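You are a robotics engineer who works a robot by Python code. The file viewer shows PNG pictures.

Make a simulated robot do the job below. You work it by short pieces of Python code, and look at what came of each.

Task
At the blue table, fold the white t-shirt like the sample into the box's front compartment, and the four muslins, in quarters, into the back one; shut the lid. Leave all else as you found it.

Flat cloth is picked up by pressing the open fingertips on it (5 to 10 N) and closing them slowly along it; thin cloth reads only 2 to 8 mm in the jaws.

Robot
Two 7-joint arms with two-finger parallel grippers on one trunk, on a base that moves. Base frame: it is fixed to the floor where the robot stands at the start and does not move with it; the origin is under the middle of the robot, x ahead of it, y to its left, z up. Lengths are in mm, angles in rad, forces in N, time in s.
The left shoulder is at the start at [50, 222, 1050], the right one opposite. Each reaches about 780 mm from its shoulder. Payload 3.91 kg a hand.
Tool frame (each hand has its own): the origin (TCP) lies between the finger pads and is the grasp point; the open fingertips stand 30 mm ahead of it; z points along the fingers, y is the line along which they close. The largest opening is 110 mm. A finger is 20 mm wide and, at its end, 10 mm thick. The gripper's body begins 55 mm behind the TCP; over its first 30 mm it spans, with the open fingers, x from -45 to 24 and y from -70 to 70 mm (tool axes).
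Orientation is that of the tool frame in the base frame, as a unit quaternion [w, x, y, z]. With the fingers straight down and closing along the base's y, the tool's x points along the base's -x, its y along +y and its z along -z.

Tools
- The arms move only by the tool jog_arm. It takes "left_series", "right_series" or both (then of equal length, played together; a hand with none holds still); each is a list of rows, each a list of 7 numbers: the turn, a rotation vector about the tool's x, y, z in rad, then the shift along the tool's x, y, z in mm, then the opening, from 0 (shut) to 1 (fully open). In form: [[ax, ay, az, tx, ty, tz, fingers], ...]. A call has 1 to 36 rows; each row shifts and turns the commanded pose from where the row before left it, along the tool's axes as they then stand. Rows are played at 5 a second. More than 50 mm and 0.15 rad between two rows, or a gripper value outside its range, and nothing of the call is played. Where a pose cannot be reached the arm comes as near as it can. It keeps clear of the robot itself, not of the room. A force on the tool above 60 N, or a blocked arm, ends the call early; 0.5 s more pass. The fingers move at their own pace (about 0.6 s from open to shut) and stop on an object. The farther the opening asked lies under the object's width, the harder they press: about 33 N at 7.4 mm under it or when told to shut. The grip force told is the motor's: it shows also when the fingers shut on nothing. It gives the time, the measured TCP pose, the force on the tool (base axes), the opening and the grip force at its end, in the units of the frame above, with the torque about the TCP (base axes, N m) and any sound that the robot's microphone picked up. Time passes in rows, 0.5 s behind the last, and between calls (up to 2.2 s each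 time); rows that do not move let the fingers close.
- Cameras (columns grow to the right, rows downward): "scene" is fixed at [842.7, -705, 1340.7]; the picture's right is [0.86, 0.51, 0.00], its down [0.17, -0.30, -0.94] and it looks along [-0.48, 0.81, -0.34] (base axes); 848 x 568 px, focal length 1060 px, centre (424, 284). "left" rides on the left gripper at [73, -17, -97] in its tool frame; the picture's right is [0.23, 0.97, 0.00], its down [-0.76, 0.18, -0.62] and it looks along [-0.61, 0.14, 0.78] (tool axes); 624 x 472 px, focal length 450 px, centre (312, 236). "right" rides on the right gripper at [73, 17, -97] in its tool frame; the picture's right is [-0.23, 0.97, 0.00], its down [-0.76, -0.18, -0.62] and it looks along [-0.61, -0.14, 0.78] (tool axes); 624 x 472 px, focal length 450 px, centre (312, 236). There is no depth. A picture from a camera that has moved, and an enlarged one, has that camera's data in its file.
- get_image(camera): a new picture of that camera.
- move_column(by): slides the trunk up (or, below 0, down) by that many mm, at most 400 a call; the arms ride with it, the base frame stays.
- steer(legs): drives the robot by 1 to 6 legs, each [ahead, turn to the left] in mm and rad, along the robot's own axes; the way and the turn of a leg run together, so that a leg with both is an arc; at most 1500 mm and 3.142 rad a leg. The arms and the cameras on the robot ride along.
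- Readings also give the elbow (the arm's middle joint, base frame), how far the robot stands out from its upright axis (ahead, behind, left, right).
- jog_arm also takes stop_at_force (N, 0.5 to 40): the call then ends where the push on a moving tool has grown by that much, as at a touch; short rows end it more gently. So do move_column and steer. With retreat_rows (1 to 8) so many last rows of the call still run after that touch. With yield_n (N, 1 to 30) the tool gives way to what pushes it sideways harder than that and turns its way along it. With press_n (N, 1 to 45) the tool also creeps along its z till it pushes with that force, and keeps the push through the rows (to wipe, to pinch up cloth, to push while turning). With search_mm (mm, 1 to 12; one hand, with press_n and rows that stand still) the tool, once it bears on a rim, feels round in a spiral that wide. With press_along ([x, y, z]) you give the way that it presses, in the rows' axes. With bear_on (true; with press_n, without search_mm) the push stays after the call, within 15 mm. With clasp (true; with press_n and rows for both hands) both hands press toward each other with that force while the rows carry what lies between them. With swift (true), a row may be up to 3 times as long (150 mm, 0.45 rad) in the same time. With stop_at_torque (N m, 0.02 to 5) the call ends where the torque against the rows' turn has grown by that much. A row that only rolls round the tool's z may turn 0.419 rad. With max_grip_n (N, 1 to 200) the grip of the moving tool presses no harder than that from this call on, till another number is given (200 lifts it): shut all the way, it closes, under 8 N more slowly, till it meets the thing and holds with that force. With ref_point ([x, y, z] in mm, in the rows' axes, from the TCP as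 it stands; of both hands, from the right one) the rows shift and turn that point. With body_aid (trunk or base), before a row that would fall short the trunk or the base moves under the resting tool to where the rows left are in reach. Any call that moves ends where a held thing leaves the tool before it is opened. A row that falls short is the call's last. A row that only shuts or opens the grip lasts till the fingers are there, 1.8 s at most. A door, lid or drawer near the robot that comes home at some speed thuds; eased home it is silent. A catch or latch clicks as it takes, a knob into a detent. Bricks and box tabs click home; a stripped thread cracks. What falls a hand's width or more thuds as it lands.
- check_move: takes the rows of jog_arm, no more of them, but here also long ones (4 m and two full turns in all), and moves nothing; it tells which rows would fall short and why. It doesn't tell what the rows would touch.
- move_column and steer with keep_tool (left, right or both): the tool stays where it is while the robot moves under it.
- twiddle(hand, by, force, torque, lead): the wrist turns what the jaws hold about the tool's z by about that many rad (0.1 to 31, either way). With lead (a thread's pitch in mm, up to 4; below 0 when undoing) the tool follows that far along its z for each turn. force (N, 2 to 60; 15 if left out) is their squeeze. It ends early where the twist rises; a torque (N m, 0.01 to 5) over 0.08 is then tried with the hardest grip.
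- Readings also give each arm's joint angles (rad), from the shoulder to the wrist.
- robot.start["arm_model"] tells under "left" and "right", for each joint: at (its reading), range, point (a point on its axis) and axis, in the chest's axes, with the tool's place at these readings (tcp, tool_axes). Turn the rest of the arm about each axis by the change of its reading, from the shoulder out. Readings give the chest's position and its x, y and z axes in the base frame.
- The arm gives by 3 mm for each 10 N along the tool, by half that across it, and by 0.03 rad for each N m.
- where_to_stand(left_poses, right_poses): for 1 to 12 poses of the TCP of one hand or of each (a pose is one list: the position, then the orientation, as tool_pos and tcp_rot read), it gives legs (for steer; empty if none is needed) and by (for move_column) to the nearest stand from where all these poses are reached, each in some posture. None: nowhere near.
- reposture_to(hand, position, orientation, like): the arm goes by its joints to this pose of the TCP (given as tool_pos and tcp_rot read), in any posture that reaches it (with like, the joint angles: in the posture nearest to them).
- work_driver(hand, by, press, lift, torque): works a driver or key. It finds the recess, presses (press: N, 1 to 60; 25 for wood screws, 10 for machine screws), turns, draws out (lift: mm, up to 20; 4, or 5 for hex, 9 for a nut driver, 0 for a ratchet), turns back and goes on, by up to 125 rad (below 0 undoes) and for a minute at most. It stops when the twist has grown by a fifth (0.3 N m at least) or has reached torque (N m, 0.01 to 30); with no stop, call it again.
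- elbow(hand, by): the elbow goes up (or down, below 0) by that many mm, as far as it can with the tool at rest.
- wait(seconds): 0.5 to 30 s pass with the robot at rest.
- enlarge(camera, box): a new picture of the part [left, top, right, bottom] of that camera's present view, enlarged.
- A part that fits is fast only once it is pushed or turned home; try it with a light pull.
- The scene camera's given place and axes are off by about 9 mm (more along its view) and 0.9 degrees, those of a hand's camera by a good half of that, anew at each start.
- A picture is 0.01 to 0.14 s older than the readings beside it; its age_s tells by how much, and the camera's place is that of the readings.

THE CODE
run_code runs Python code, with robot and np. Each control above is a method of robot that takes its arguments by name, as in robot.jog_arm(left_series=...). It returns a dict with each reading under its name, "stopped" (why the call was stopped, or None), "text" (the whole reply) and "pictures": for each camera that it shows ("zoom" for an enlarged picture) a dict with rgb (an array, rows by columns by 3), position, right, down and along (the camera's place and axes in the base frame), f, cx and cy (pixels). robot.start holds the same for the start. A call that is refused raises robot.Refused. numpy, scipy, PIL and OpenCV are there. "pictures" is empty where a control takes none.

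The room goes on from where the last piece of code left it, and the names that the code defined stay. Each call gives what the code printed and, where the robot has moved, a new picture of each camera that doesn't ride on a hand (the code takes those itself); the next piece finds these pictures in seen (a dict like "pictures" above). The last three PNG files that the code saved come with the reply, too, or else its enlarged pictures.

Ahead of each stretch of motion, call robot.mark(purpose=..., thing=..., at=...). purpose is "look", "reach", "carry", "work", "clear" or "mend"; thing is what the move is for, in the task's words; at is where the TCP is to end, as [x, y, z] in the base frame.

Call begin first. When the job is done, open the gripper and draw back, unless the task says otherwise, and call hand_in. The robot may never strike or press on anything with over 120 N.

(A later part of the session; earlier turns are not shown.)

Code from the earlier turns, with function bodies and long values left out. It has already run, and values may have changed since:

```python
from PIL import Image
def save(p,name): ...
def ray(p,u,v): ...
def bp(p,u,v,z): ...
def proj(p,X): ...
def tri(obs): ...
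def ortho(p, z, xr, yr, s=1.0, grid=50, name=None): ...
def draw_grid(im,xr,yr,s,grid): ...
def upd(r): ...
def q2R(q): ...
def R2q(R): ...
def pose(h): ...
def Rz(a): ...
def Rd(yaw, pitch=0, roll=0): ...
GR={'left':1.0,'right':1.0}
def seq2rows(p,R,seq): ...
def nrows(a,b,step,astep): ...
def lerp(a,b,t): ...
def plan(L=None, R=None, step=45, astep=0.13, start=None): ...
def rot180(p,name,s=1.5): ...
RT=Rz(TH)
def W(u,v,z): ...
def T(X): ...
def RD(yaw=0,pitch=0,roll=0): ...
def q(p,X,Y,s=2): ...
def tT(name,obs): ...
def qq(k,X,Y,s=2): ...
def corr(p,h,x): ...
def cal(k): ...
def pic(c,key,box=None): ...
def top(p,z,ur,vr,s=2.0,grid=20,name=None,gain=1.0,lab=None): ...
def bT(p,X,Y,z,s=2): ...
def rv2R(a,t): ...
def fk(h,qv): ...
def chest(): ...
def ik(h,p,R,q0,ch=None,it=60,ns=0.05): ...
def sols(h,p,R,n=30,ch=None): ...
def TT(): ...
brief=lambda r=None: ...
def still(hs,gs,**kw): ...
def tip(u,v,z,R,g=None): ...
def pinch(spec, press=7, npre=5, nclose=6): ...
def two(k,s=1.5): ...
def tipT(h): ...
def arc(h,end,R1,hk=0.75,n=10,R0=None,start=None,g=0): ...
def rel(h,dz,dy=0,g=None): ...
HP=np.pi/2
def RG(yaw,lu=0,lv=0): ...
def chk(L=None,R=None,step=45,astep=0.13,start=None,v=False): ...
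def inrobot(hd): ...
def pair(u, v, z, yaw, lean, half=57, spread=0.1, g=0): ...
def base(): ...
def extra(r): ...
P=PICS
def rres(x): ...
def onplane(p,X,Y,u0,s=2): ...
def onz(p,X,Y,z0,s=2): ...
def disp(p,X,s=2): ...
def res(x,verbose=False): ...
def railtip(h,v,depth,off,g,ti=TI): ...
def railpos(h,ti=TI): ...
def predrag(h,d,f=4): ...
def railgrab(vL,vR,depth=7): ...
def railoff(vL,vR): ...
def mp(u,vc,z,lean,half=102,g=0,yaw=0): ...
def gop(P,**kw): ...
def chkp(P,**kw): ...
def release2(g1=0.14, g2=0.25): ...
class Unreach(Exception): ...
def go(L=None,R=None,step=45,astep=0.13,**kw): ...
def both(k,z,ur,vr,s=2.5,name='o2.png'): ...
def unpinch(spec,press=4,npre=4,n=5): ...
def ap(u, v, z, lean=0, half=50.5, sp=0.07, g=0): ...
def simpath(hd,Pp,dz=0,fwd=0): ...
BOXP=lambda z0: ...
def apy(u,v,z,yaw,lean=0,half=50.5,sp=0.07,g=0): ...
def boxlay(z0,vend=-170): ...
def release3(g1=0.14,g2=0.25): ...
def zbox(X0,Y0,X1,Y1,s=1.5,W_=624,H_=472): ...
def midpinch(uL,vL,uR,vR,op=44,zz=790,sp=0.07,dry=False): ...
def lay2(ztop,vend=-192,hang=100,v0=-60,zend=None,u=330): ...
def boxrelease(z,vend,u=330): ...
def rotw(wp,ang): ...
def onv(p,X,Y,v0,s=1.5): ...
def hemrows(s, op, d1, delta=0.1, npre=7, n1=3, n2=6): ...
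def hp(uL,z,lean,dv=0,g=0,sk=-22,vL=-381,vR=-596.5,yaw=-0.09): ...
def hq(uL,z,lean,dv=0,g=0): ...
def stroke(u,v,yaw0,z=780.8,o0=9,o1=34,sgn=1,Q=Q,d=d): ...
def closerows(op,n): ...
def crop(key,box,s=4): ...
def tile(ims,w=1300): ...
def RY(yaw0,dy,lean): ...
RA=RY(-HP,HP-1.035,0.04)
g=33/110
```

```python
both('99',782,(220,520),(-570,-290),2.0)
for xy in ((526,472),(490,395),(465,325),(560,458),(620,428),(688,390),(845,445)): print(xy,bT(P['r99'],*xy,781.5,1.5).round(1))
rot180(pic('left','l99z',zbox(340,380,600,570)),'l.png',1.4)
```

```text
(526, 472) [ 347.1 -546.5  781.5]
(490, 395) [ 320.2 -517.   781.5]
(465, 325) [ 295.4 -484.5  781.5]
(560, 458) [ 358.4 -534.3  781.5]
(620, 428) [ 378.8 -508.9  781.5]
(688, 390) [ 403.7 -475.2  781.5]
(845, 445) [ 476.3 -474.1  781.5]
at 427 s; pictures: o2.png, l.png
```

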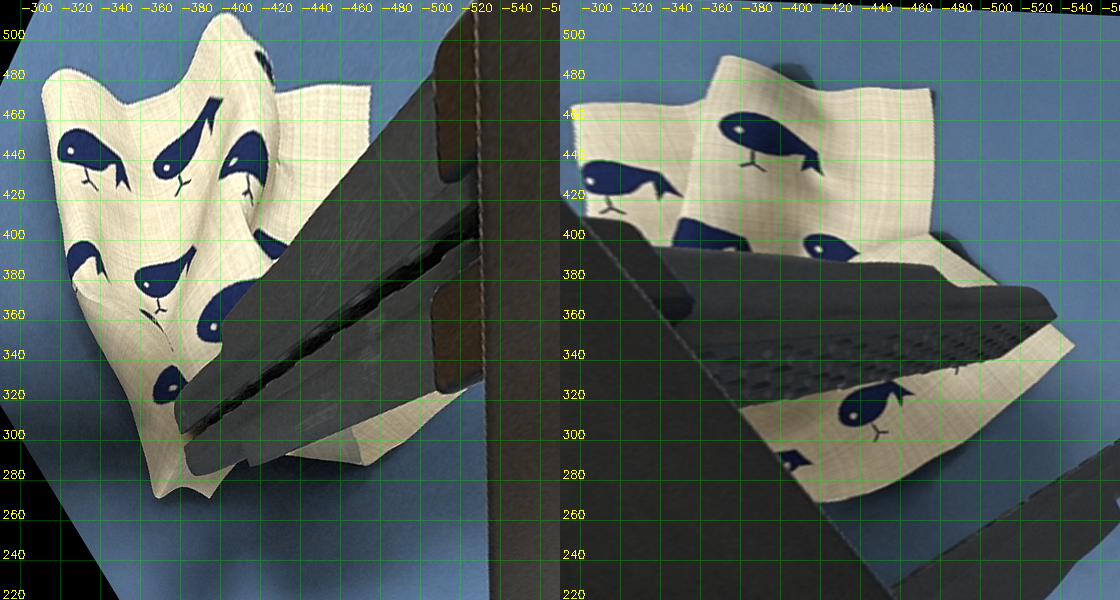

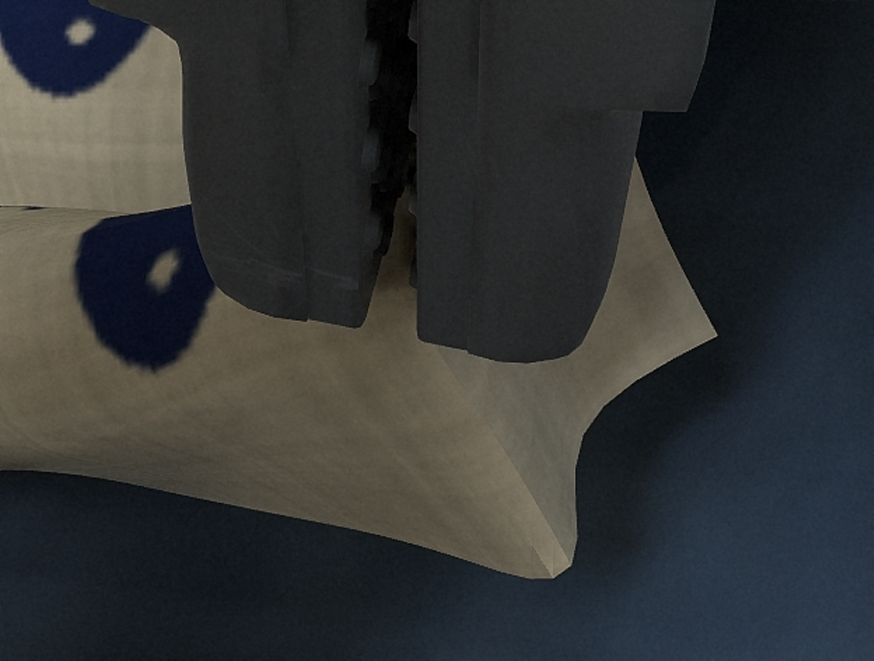

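```python
robot.mark(purpose='reach',thing='bird muslin',at=[float(x) for x in W(354,-519,812)])
RB=RY(HP,0.82,0.0);g=33/110
go(None,[tip(352,-530,825,RB,g),tip(353.5,-518.5,790,RB,g)],step=[35,20],quiet=True)
pinch({'right':(33,0)},npre=7,nclose=5,press=7.5);two('100')
```

```text
left T [ 253.2 -371.2  876.3] tip [ 261.2 -367.6  847.6] F [-0.  -0.6 -1.1] open 2.0 gf 10.5 elb [ 183. -117. 1135.]
right T [ 353.7 -518.5  811. ] tip [ 353.9 -518.5  781. ] F [2.3 0.8 7.5] open 2.1 gf 14.3 elb [ 183. -714. 1129.]
t 436.5 chest z 1221.9 stopped None
at 437 s; pictures: scene, r.png, l.png
```

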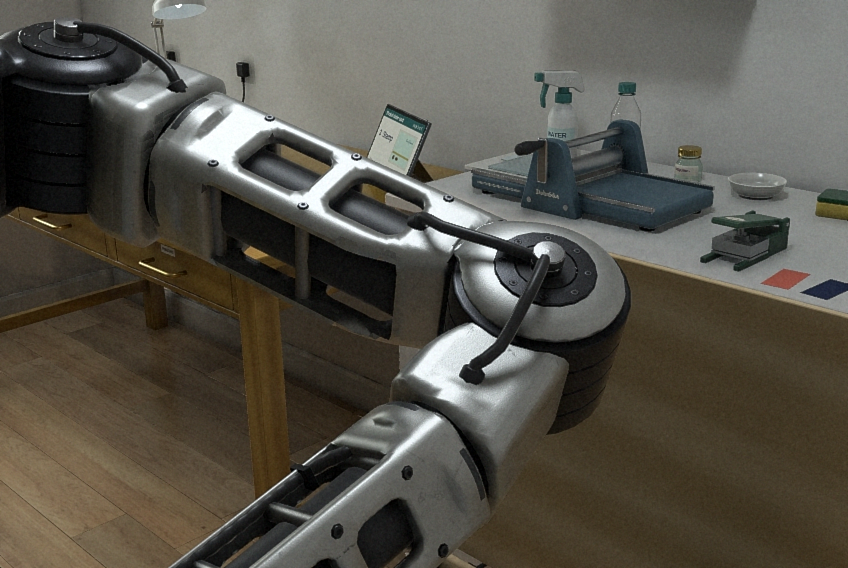

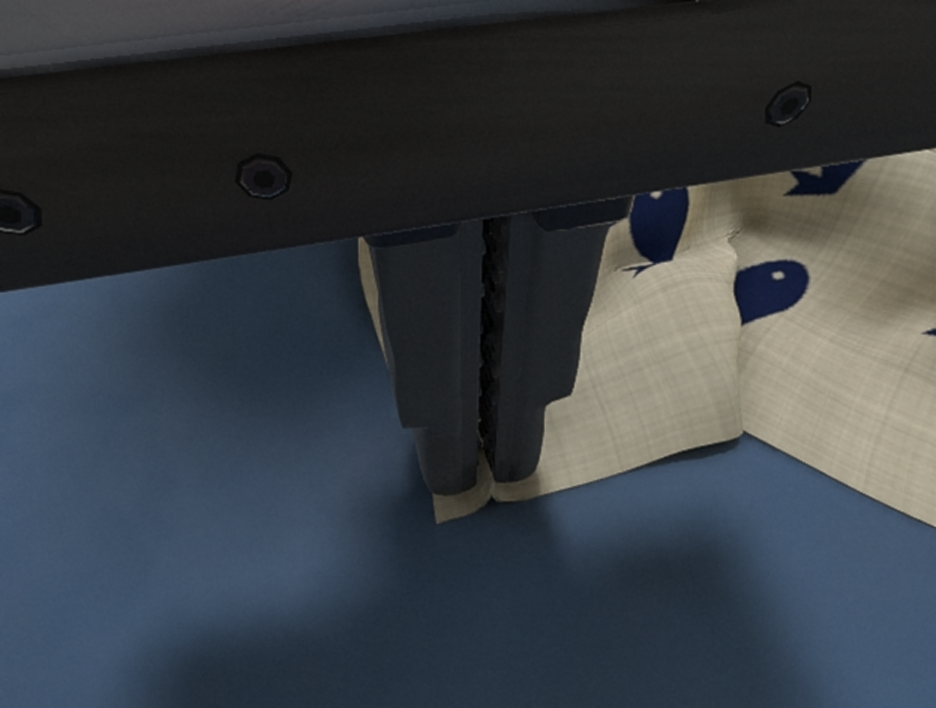

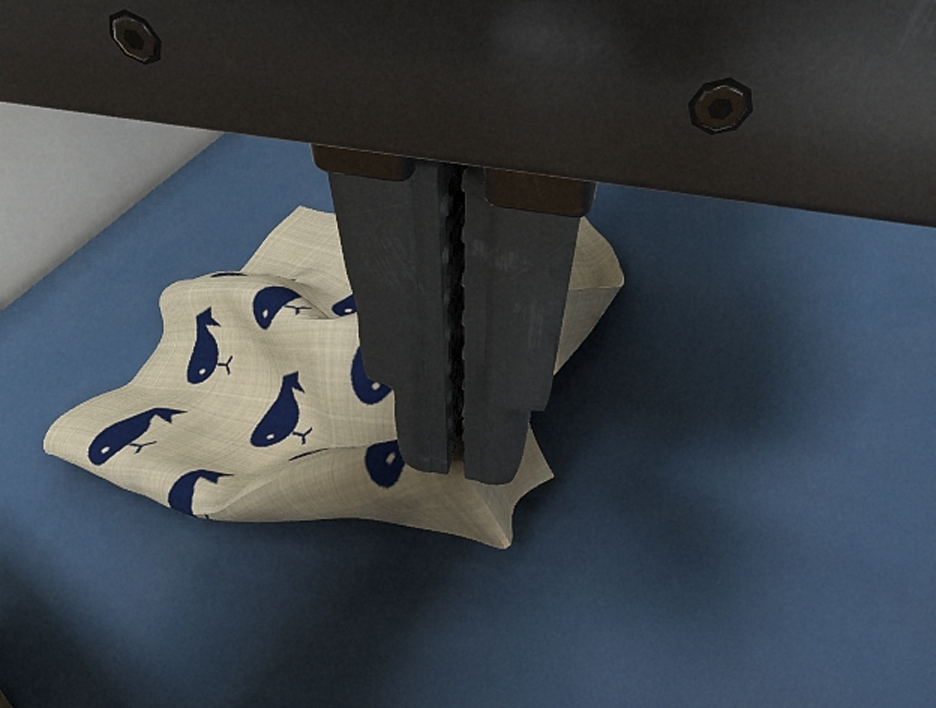

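```python
robot.mark(purpose='work',thing='bird muslin',at=[float(x) for x in W(130,-465,1055)])
H3=99
Pth=[[tip(260,-367.5,858,RY(-HP,0.42,0.28),0),tip(348,-522,808,RY(HP,0.75,0.05),0)],mp(270,-455,905,0.2,97,yaw=0.35),mp(185,-463,985,0.1,H3,yaw=0.08),mp(130,-465,1028,0.0,H3)]
if chkp(Pth,step=[12,30,35,25],v=True):
    gop(Pth,step=[12,30,35,25],max_grip_n=200);two('101')
```

```text
chk 14 every row is in reach
left T [ 129.7 -364.9 1056.9] tip [ 129.9 -365.  1026.9] F [-1.  -0.9 -1.2] open 2.0 gf 10.4 elb [ 182.  -82. 1221.]
right T [ 131.4 -564.3 1057. ] tip [ 131.2 -564.4 1027. ] F [1.4 0.1 0.6] open 2.1 gf 14.4 elb [ 128. -852. 1259.]
t 439.9 chest z 1220.0 stopped None
at 441 s; pictures: scene, r.png, l.png
```

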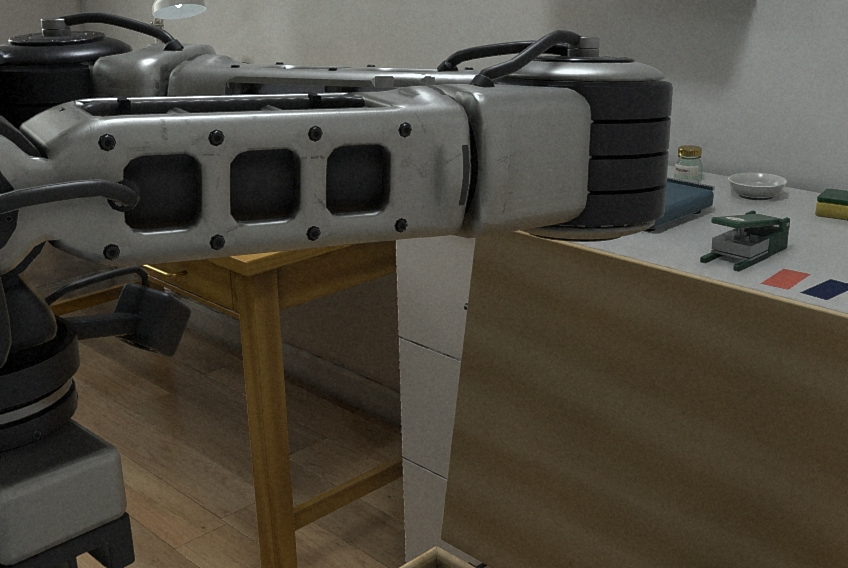

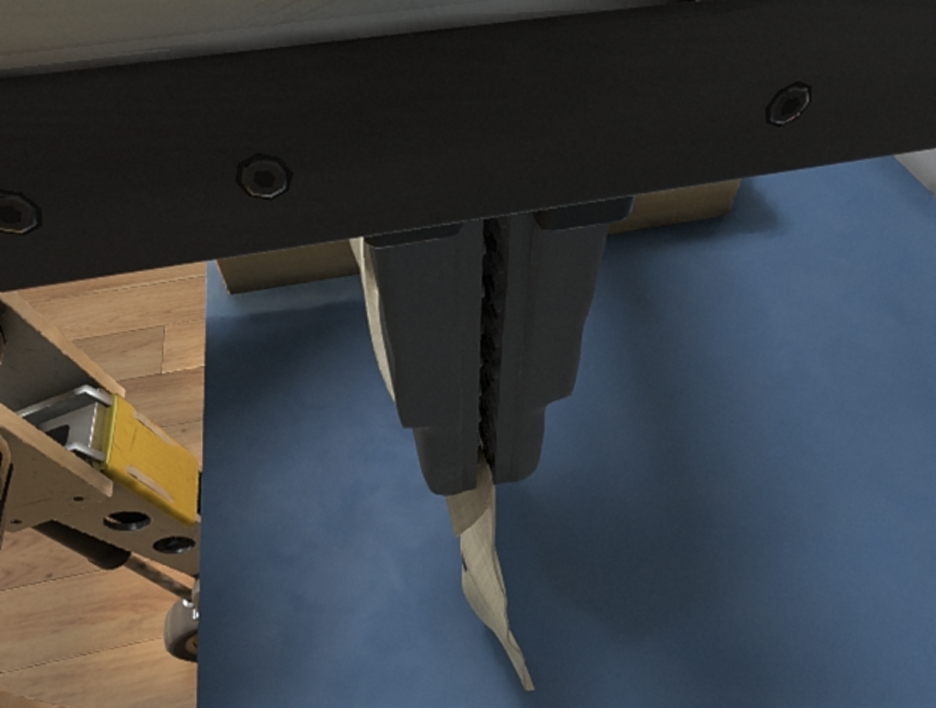

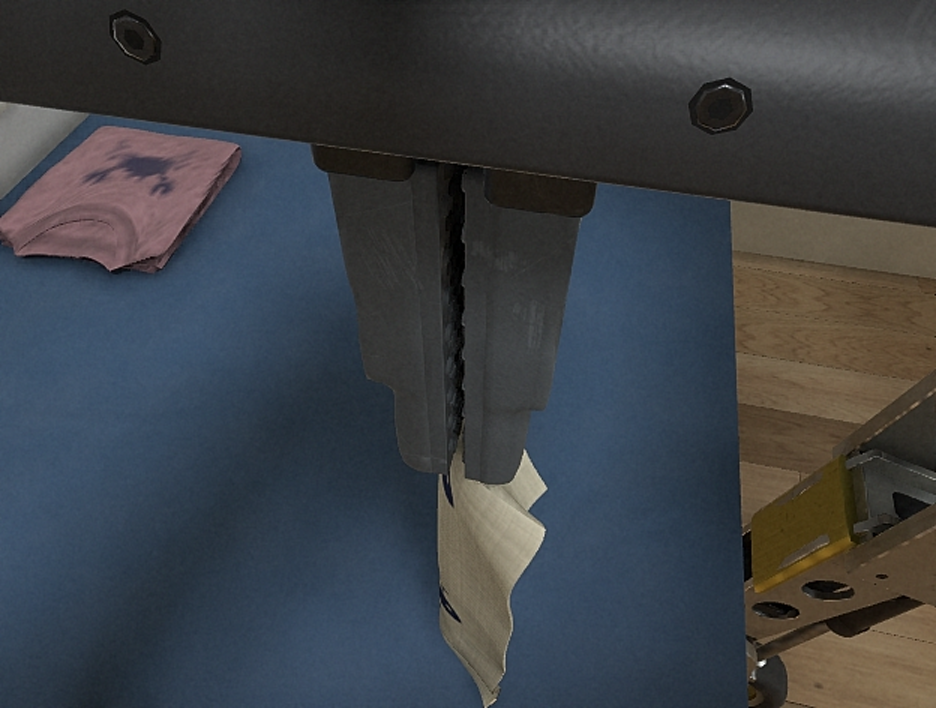

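```python
robot.mark(purpose='work',thing='bird muslin',at=[float(x) for x in W(370,-465,870)])
Pth=[mp(138,-465,1006,0,H3),mp(166,-465,990,-0.03,H3),mp(206,-465,971,-0.06,H3),mp(256,-465,939,-0.1,H3),mp(310,-465,894,-0.1,H3),mp(350,-465,858,-0.1,H3),mp(370,-465,838,-0.08,H3)]
gop(Pth,step=[14,14,16,20,22,20,15]);two('102');both('102',782,(180,400),(-620,-320),2.0)
```

```text
left T [ 372.4 -366.3  866.9] tip [ 369.8 -366.3  837. ] F [-0.9 -0.9  2.1] open 2.0 gf 10.4 elb [ 196. -166. 1134.]
right T [ 372.9 -563.4  867.5] tip [ 370.5 -563.4  837.6] F [ 0.6 -0.2  2.1] open 2.1 gf 14.2 elb [ 184. -743. 1153.]
t 446.5 chest z 1221.2 stopped None
at 447 s; pictures: scene, r.png, l.png, o2.png
```

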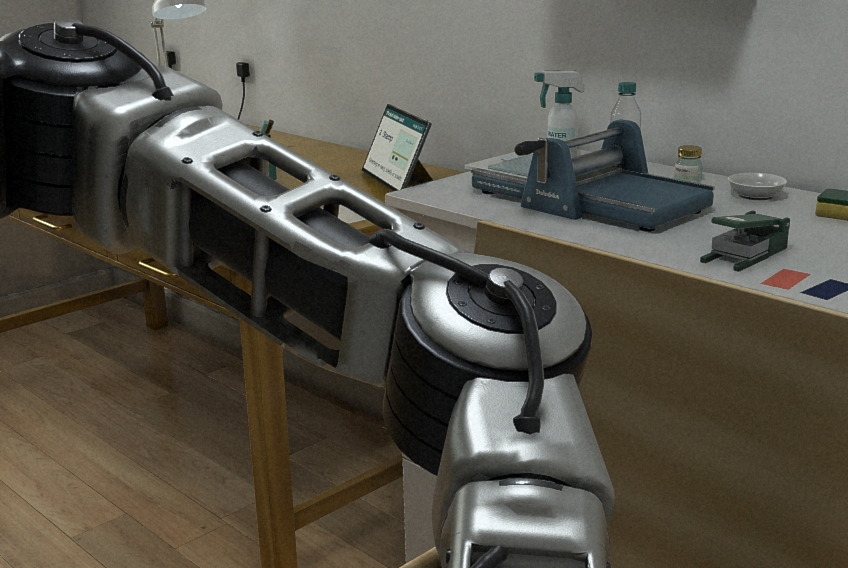

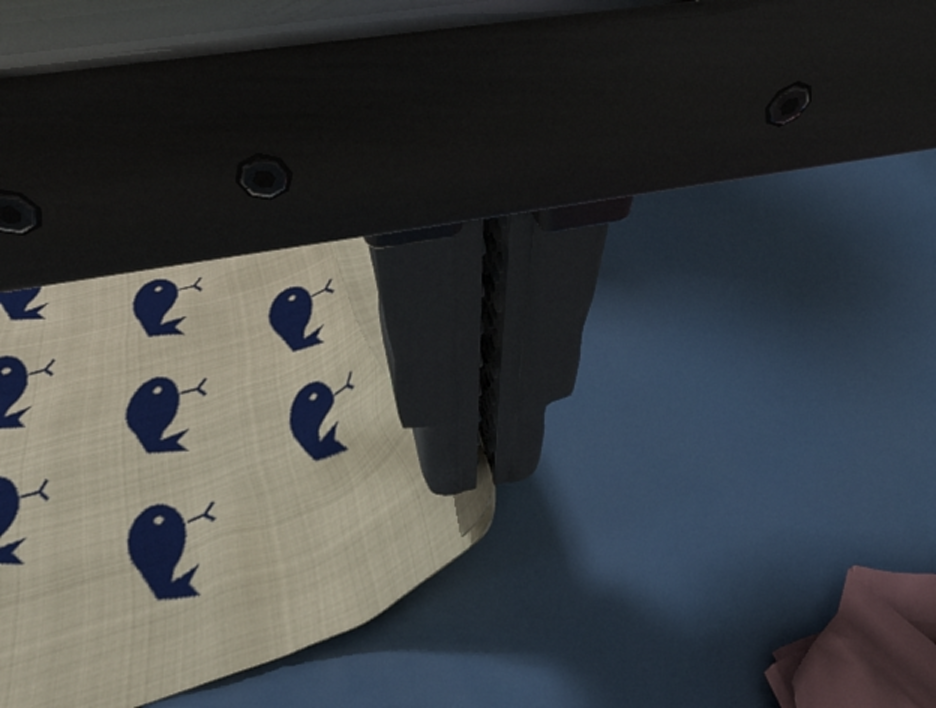

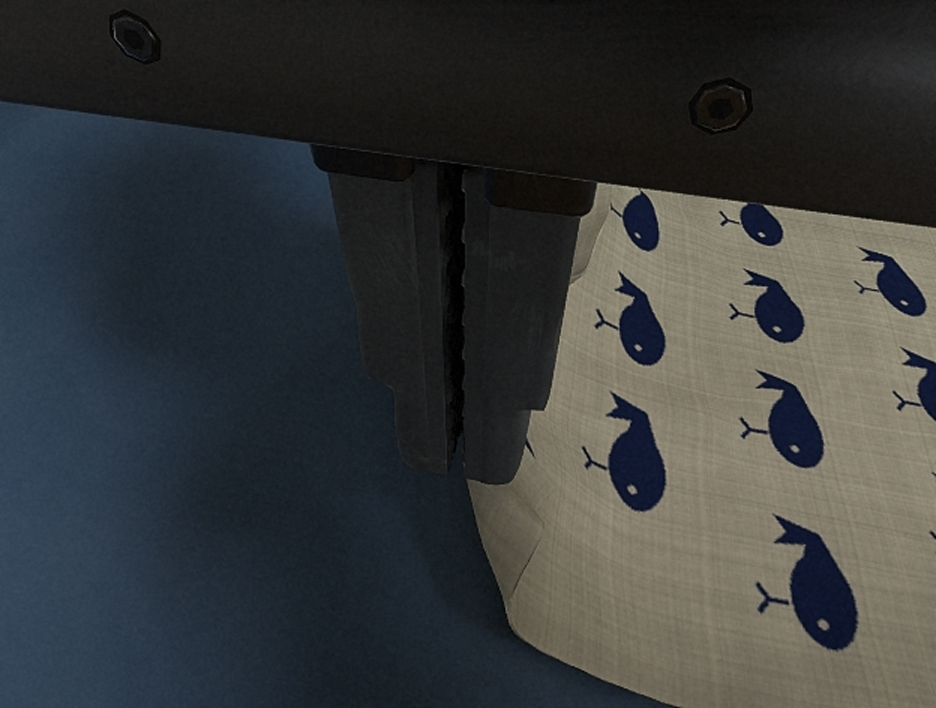

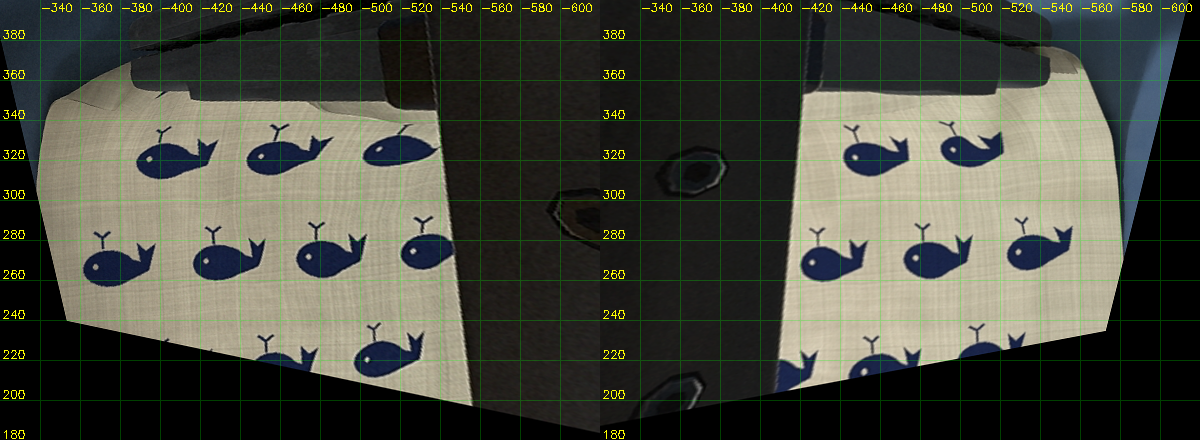

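```python
robot.mark(purpose='work',thing='whale muslin',at=[float(x) for x in W(205,-465,820)])
gop([mp(346,-465,850,-0.03,H3),mp(315,-465,861,0.03,H3),mp(280,-465,860,0.08,H3),mp(246,-465,843,0.12,H3)],step=15);two('103');both('103',782,(140,340),(-620,-320),2.0)
```

```text
left T [ 241.5 -365.8  873.3] tip [ 245.  -365.8  843.5] F [-0.6  0.2 -0.2] open 2.0 gf 10.5 elb [ 171.  -90. 1134.]
right T [ 242.2 -563.8  873.1] tip [ 245.7 -563.7  843.3] F [0.5 0.3 0.9] open 2.1 gf 14.5 elb [ 147. -824. 1166.]
t 449.3 chest z 1220.8 stopped None
at 450 s; pictures: scene, r.png, l.png, o2.png
```

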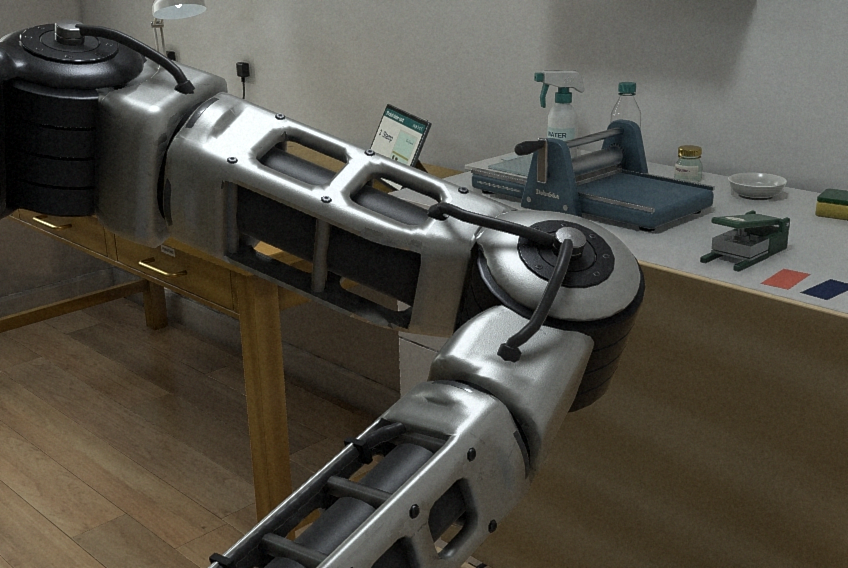

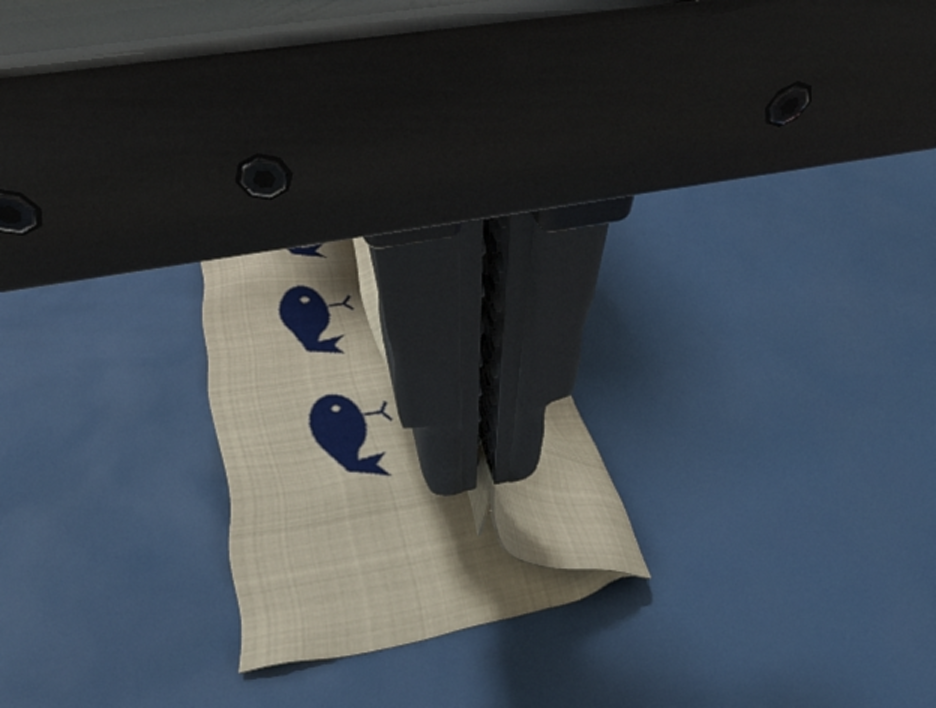

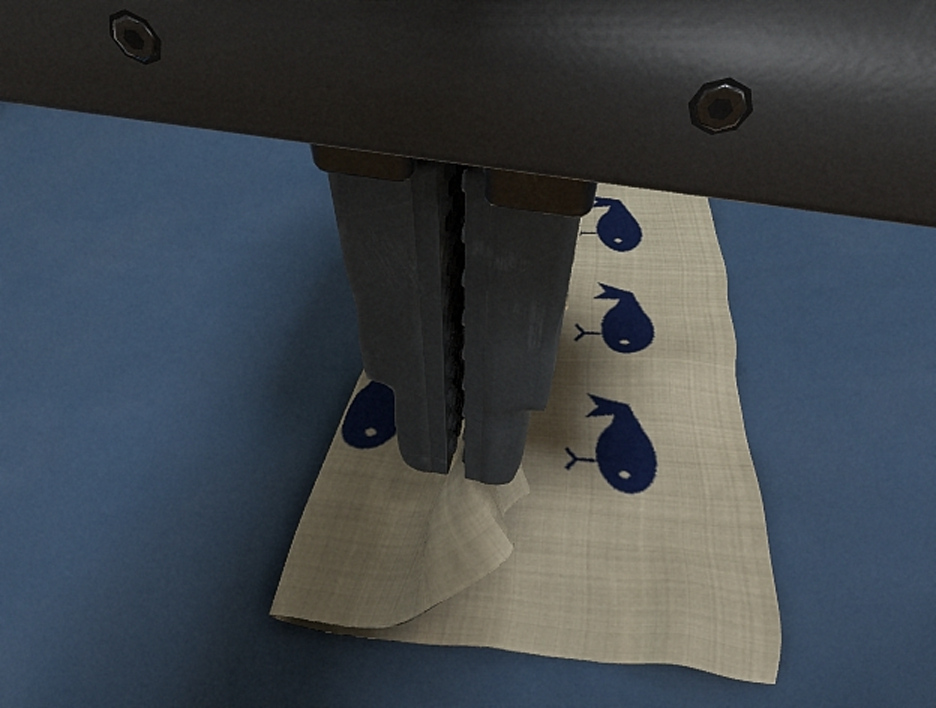

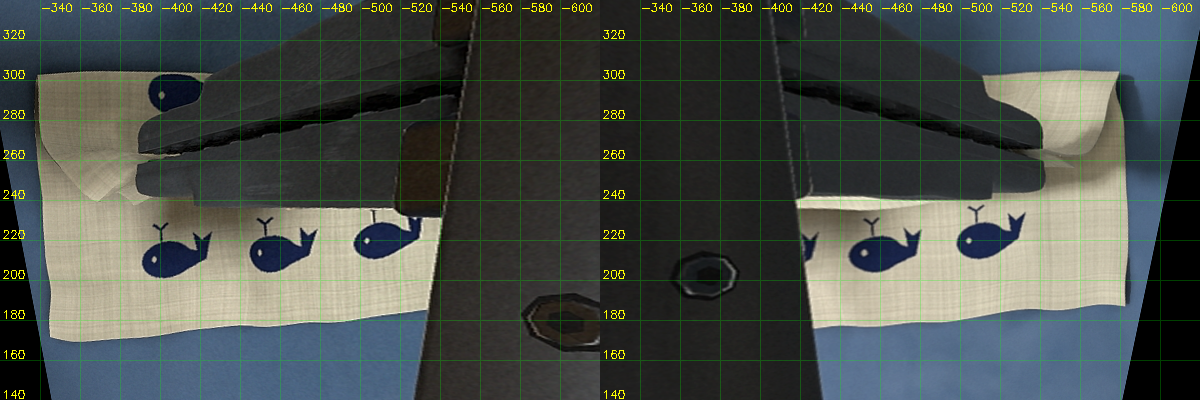

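```python
def hw(uL,z,lean,g=0,sk=12,vL=-369.5,vR=-566.5,yaw=0.06):
    return [tip(uL,vL,z,RY(-HP,yaw,lean),g),tip(uL+sk,vR,z,RY(HP,yaw,lean),g)]
gop([hw(222,826,0.05,sk=7),hw(204,810,-0.08),hw(201,801,-0.12),hw(204,791,-0.12)],step=[14,12,8,6]);two('104');both('104',783,(140,340),(-620,-320),2.0)
```

```text
left T [ 208.1 -369.4  820.2] tip [ 204.5 -369.5  790.4] F [-0.1  0.5  1.3] open 2.0 gf 11.0 elb [ 166. -104. 1104.]
right T [ 220.2 -566.7  820.2] tip [ 216.7 -566.9  790.4] F [-0.2 -0.5  1.8] open 2.1 gf 14.5 elb [ 151. -806. 1139.]
t 451.6 chest z 1220.1 stopped None
at 452 s; pictures: scene, r.png, l.png, o2.png
```

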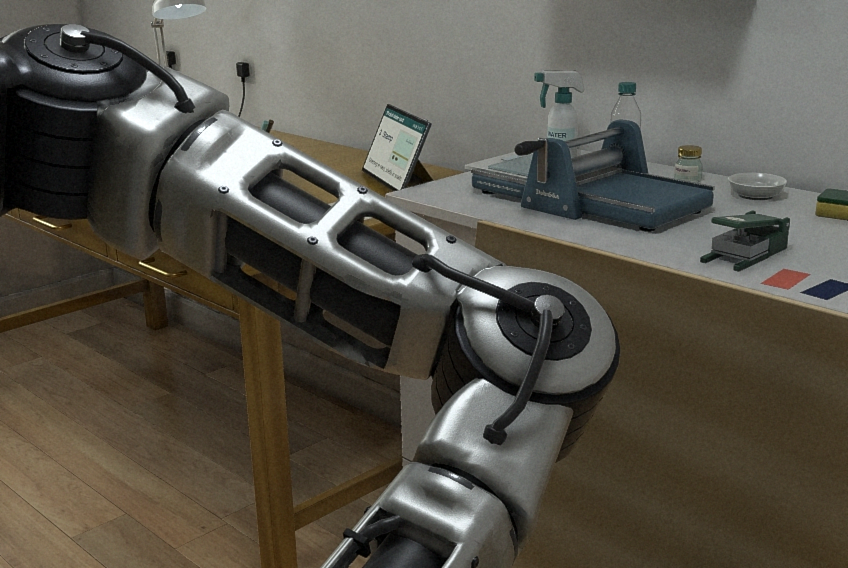

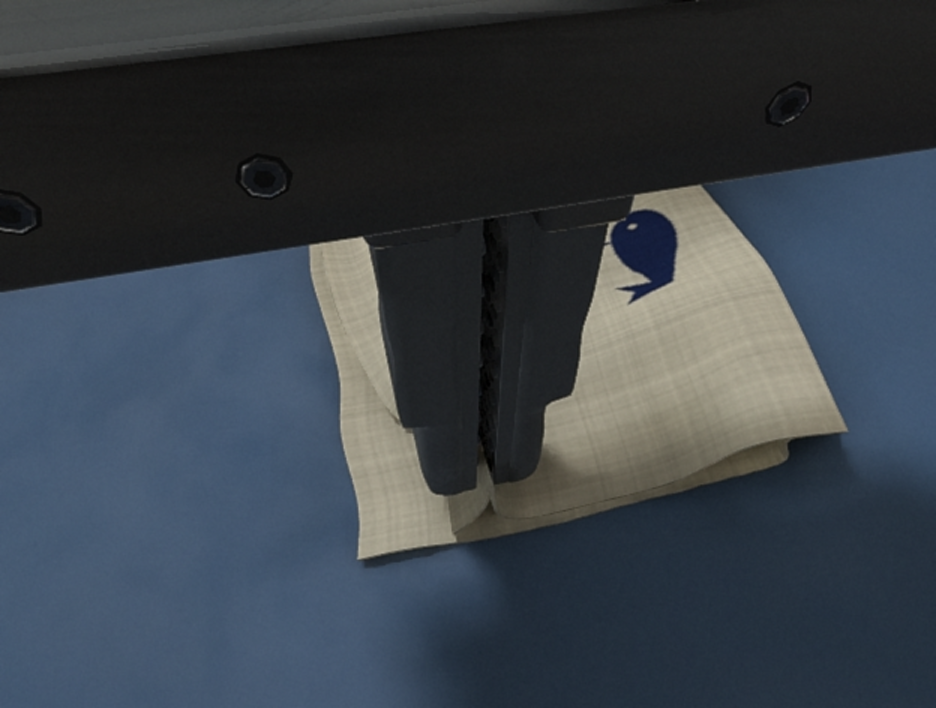

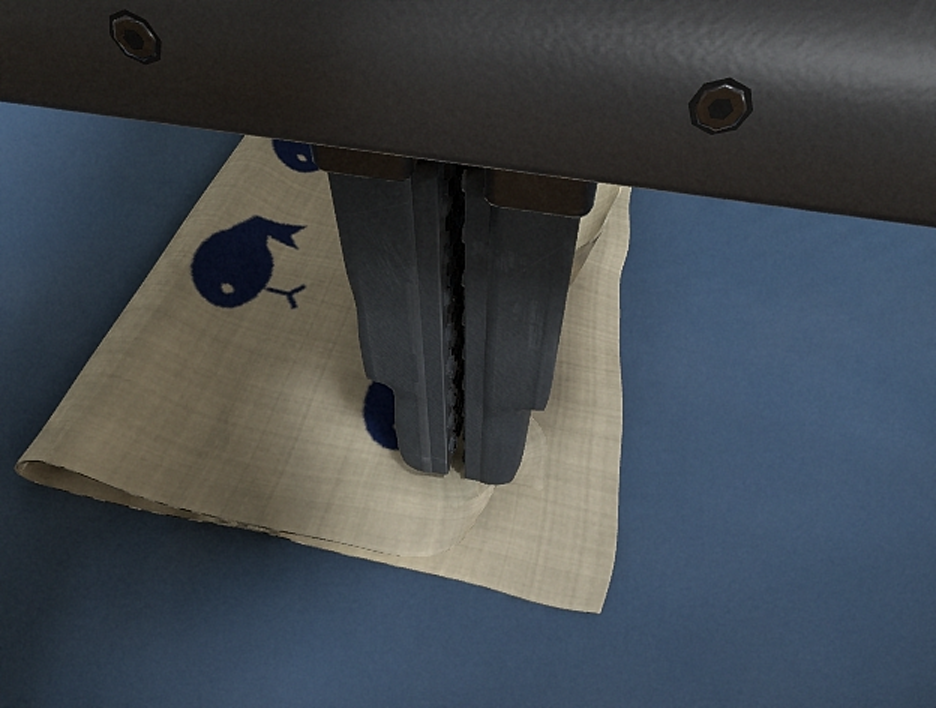

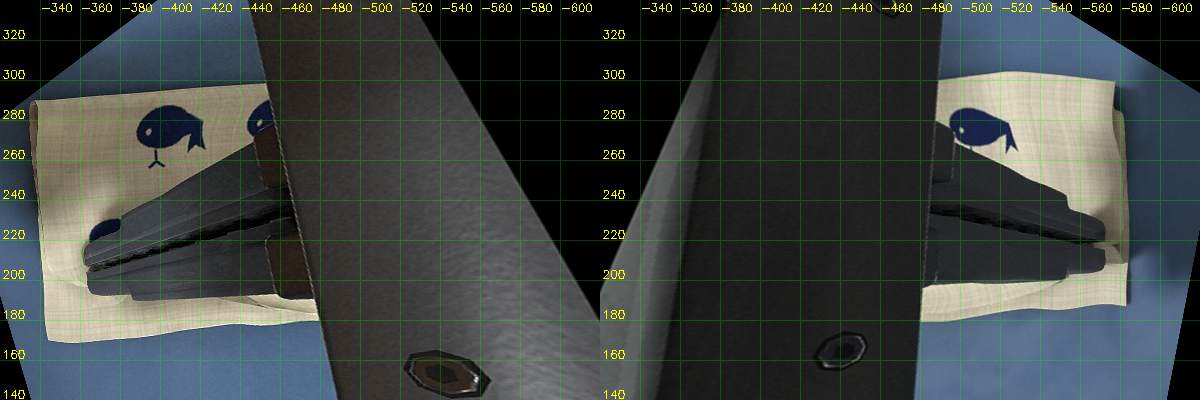

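```python
robot.mark(purpose='clear',thing='whale muslin',at=[float(x) for x in W(240,-462,945)])
L=[rel('left',0,-6,0.13),rel('left',-1,-12,0.24),rel('left',-25,-13,0.26)]
R=[rel('right',0,6,0.13),rel('right',-1,12,0.24),rel('right',-25,13,0.26)]
L+=[tip(185,-380,865,RG(-HP+0.45,-0.03),0.45),tip(160,-415,910,RG(-0.55,0.03),0.47),tip(160,-464,915,RG(0.05,0.07),0.47)]
R+=[tip(235,-565,865,RG(HP+0.45,-0.1),0.45),tip(290,-525,910,RG(np.pi-0.55,-0.08),0.47),tip(305,-458,915,RG(np.pi+0.05,-0.07),0.47)]
go(L,R,step=[10,10,15,35,45,45]);two('105');both('105',783,(130,340),(-620,-320),2.0)
```

```text
left T [ 158.5 -464.2  945. ] tip [ 160.5 -464.1  915.1] F [-1.2  0.6  0.2] open 52.4 gf 0.0 elb [ 187. -180. 1106.]
right T [ 306.9 -457.7  944.9] tip [ 304.8 -457.7  915. ] F [ 0.1 -1.1  1.3] open 52.3 gf 0.0 elb [ 198. -711. 1200.]
t 455.7 chest z 1221.9 stopped None
at 456 s; pictures: scene, r.png, l.png, o2.png
```

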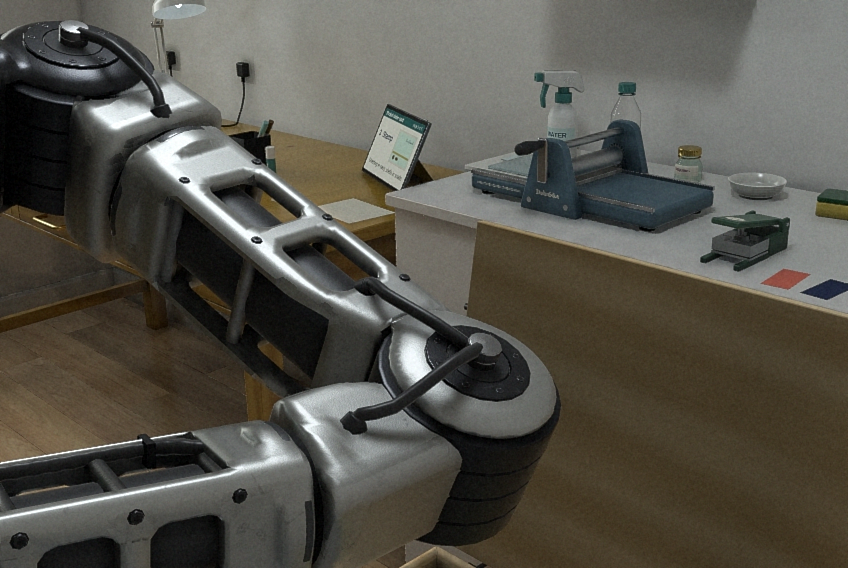

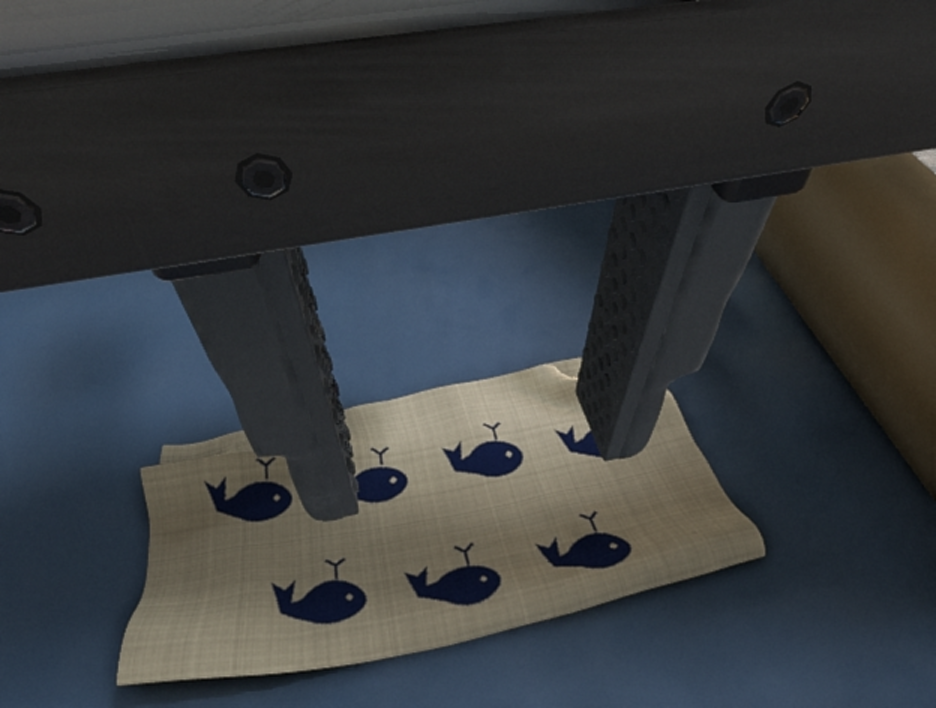

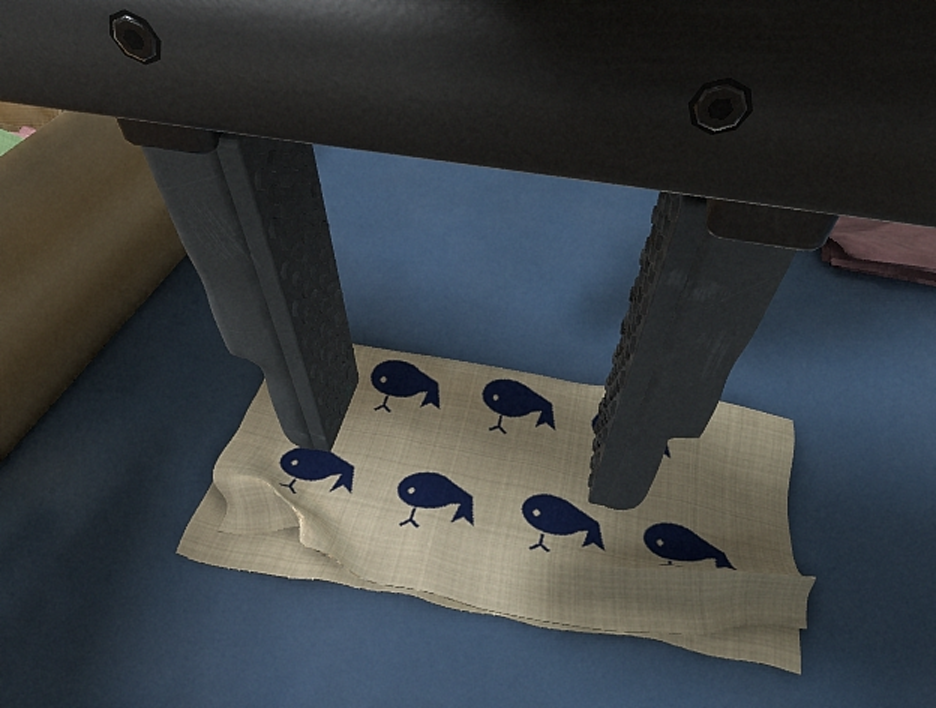

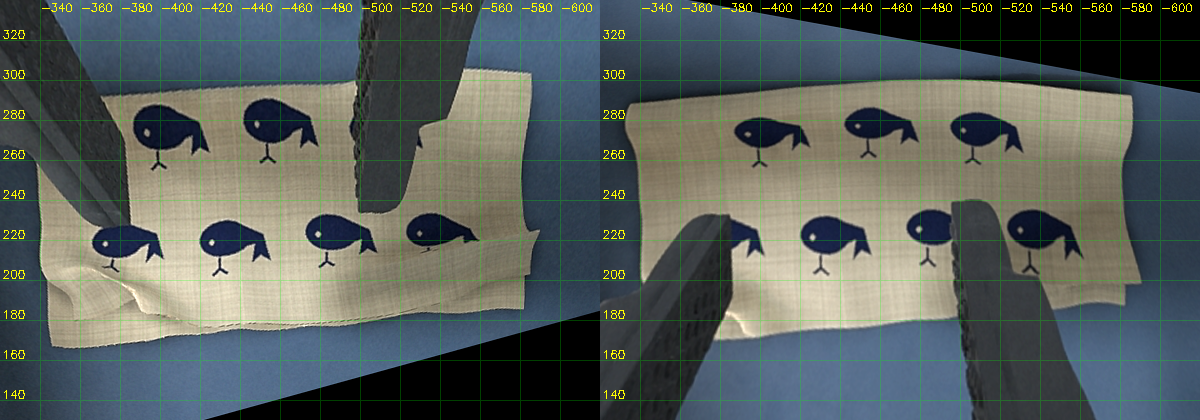

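```python
yaw=0.05;Qy=RT@Rz(yaw)@RT.T
RL=Qy@RG(0,0.07);RR=Qy@RG(np.pi,-0.12);op=52;g=op/110
robot.mark(purpose='reach',thing='whale muslin',at=[float(x) for x in W(234,-460,812)])
go([tip(186,-462,835,RL,g),tip(190,-462,792,RL,g)],[tip(282,-459,835,RR,g),tip(278,-459,792,RR,g)],step=[35,20],quiet=True)
st=[0,0,0,0,0,0,g]
Lr=[st]*8+closerows(op,8)+[[0,0,0,0,0,0,0]]*4
Rr=[st]*10+closerows(op,8)+[[0,0,0,0,0,0,0]]*2
r=upd(robot.jog_arm(left_series=Lr,right_series=Rr,press_n=8.5));extra(r);GR['left']=GR['right']=0;TT()
two('106')
```

```text
left T [ 189.3 -462.8  812.5] tip [ 191.5 -462.8  782.6] F [-1.3 -1.2  8.7] open 9.2 gf 33.1 elb [ 161. -180. 1057.]
right T [ 280.2 -458.3  812. ] tip [ 276.8 -458.5  782.2] F [-0.2 -0.8  9.4] open 2.9 gf 32.8 elb [ 185. -690. 1124.]
t 462.5 chest z 1220.7 stopped None
at 463 s; pictures: scene, r.png, l.png
```

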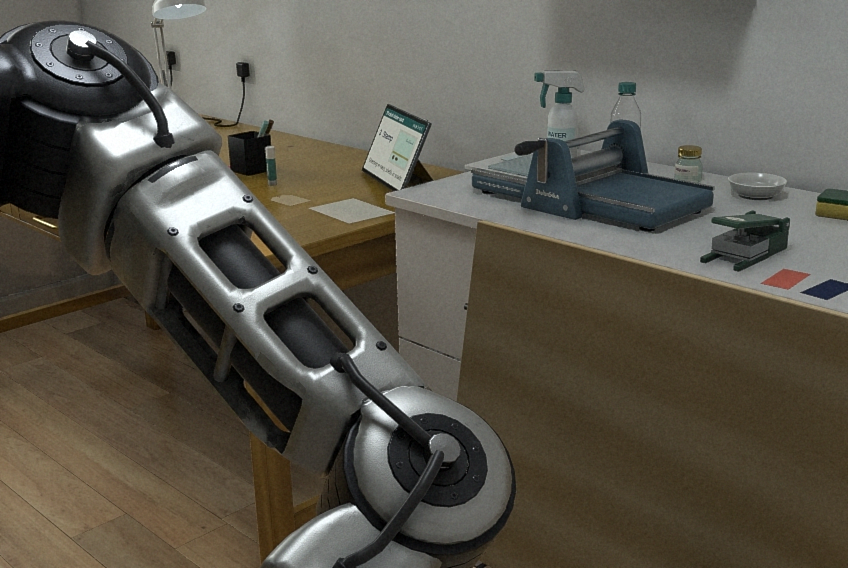

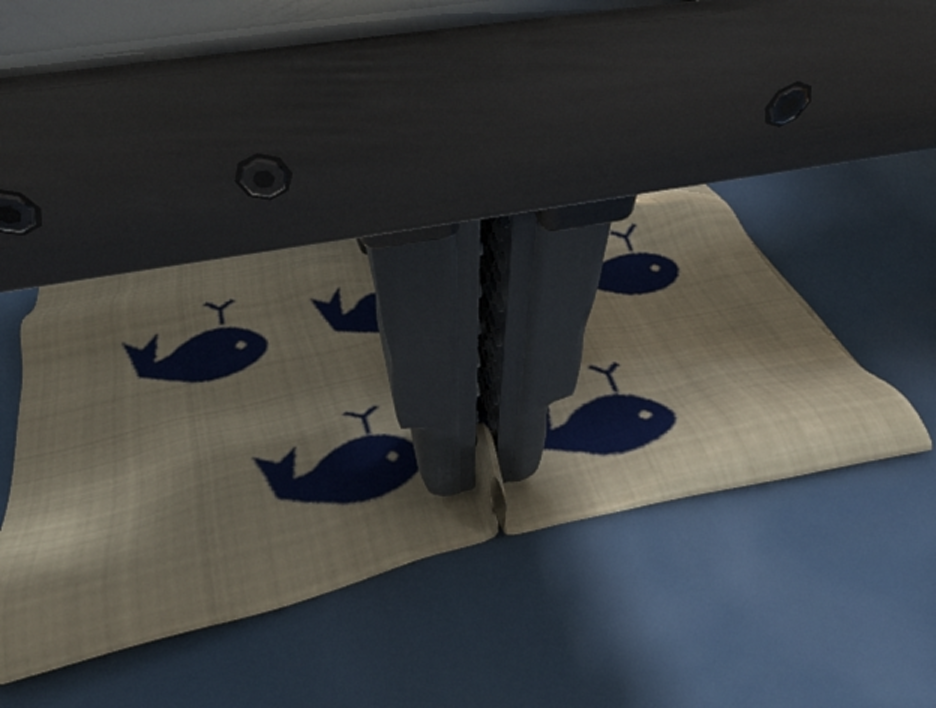

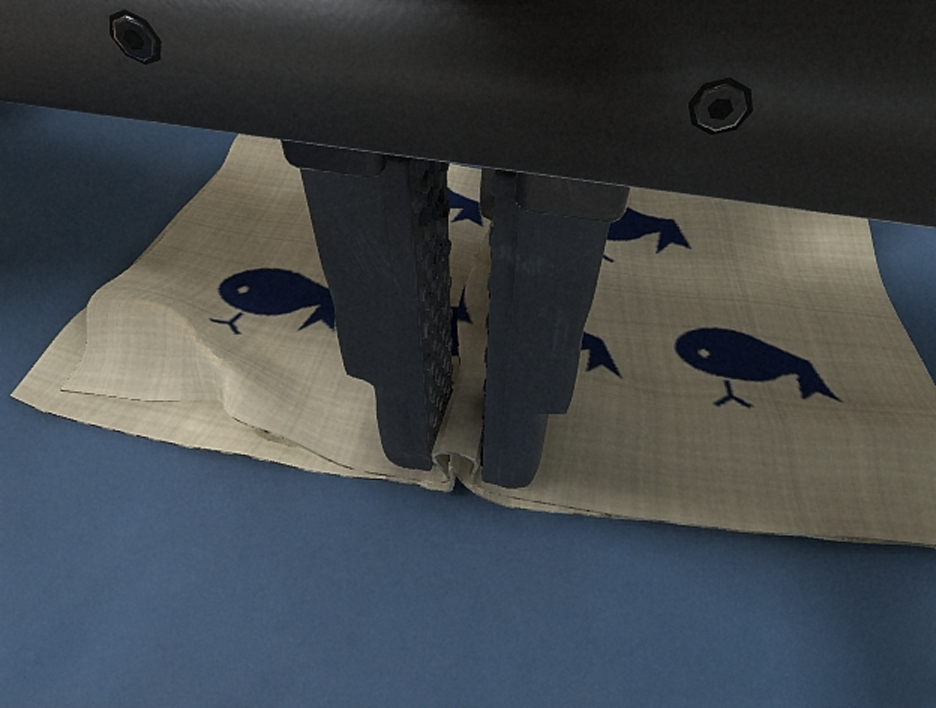

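```python
rot180(pic('left','l106z',zbox(360,400,560,545)),'l.png',1.4)
l=P['l106']
print('w1 spout',bT(P['l105'],291,485,784,1.5).round(1),bT(l,233,322,784,1.5).round(1))
print('w4 spout',bT(P['r105'],267,467,784,1.5).round(1),bT(l,729,397,784,1.5).round(1))
print('left corner',bT(P['l105'],176,552,782,1.5).round(1),bT(l,10,397,782,1.5).round(1))
both('106',783,(150,320),(-600,-330),2.3)
```

```text
w1 spout [ 206.8 -376.4  784. ] [ 207.3 -398.9  784. ]
w4 spout [ 208.8 -534.4  784. ] [ 216.5 -516.2  784. ]
left corner [ 167.6 -345.4  782. ] [ 174.  -362.3  782. ]
at 463 s; pictures: l.png, o2.png
```

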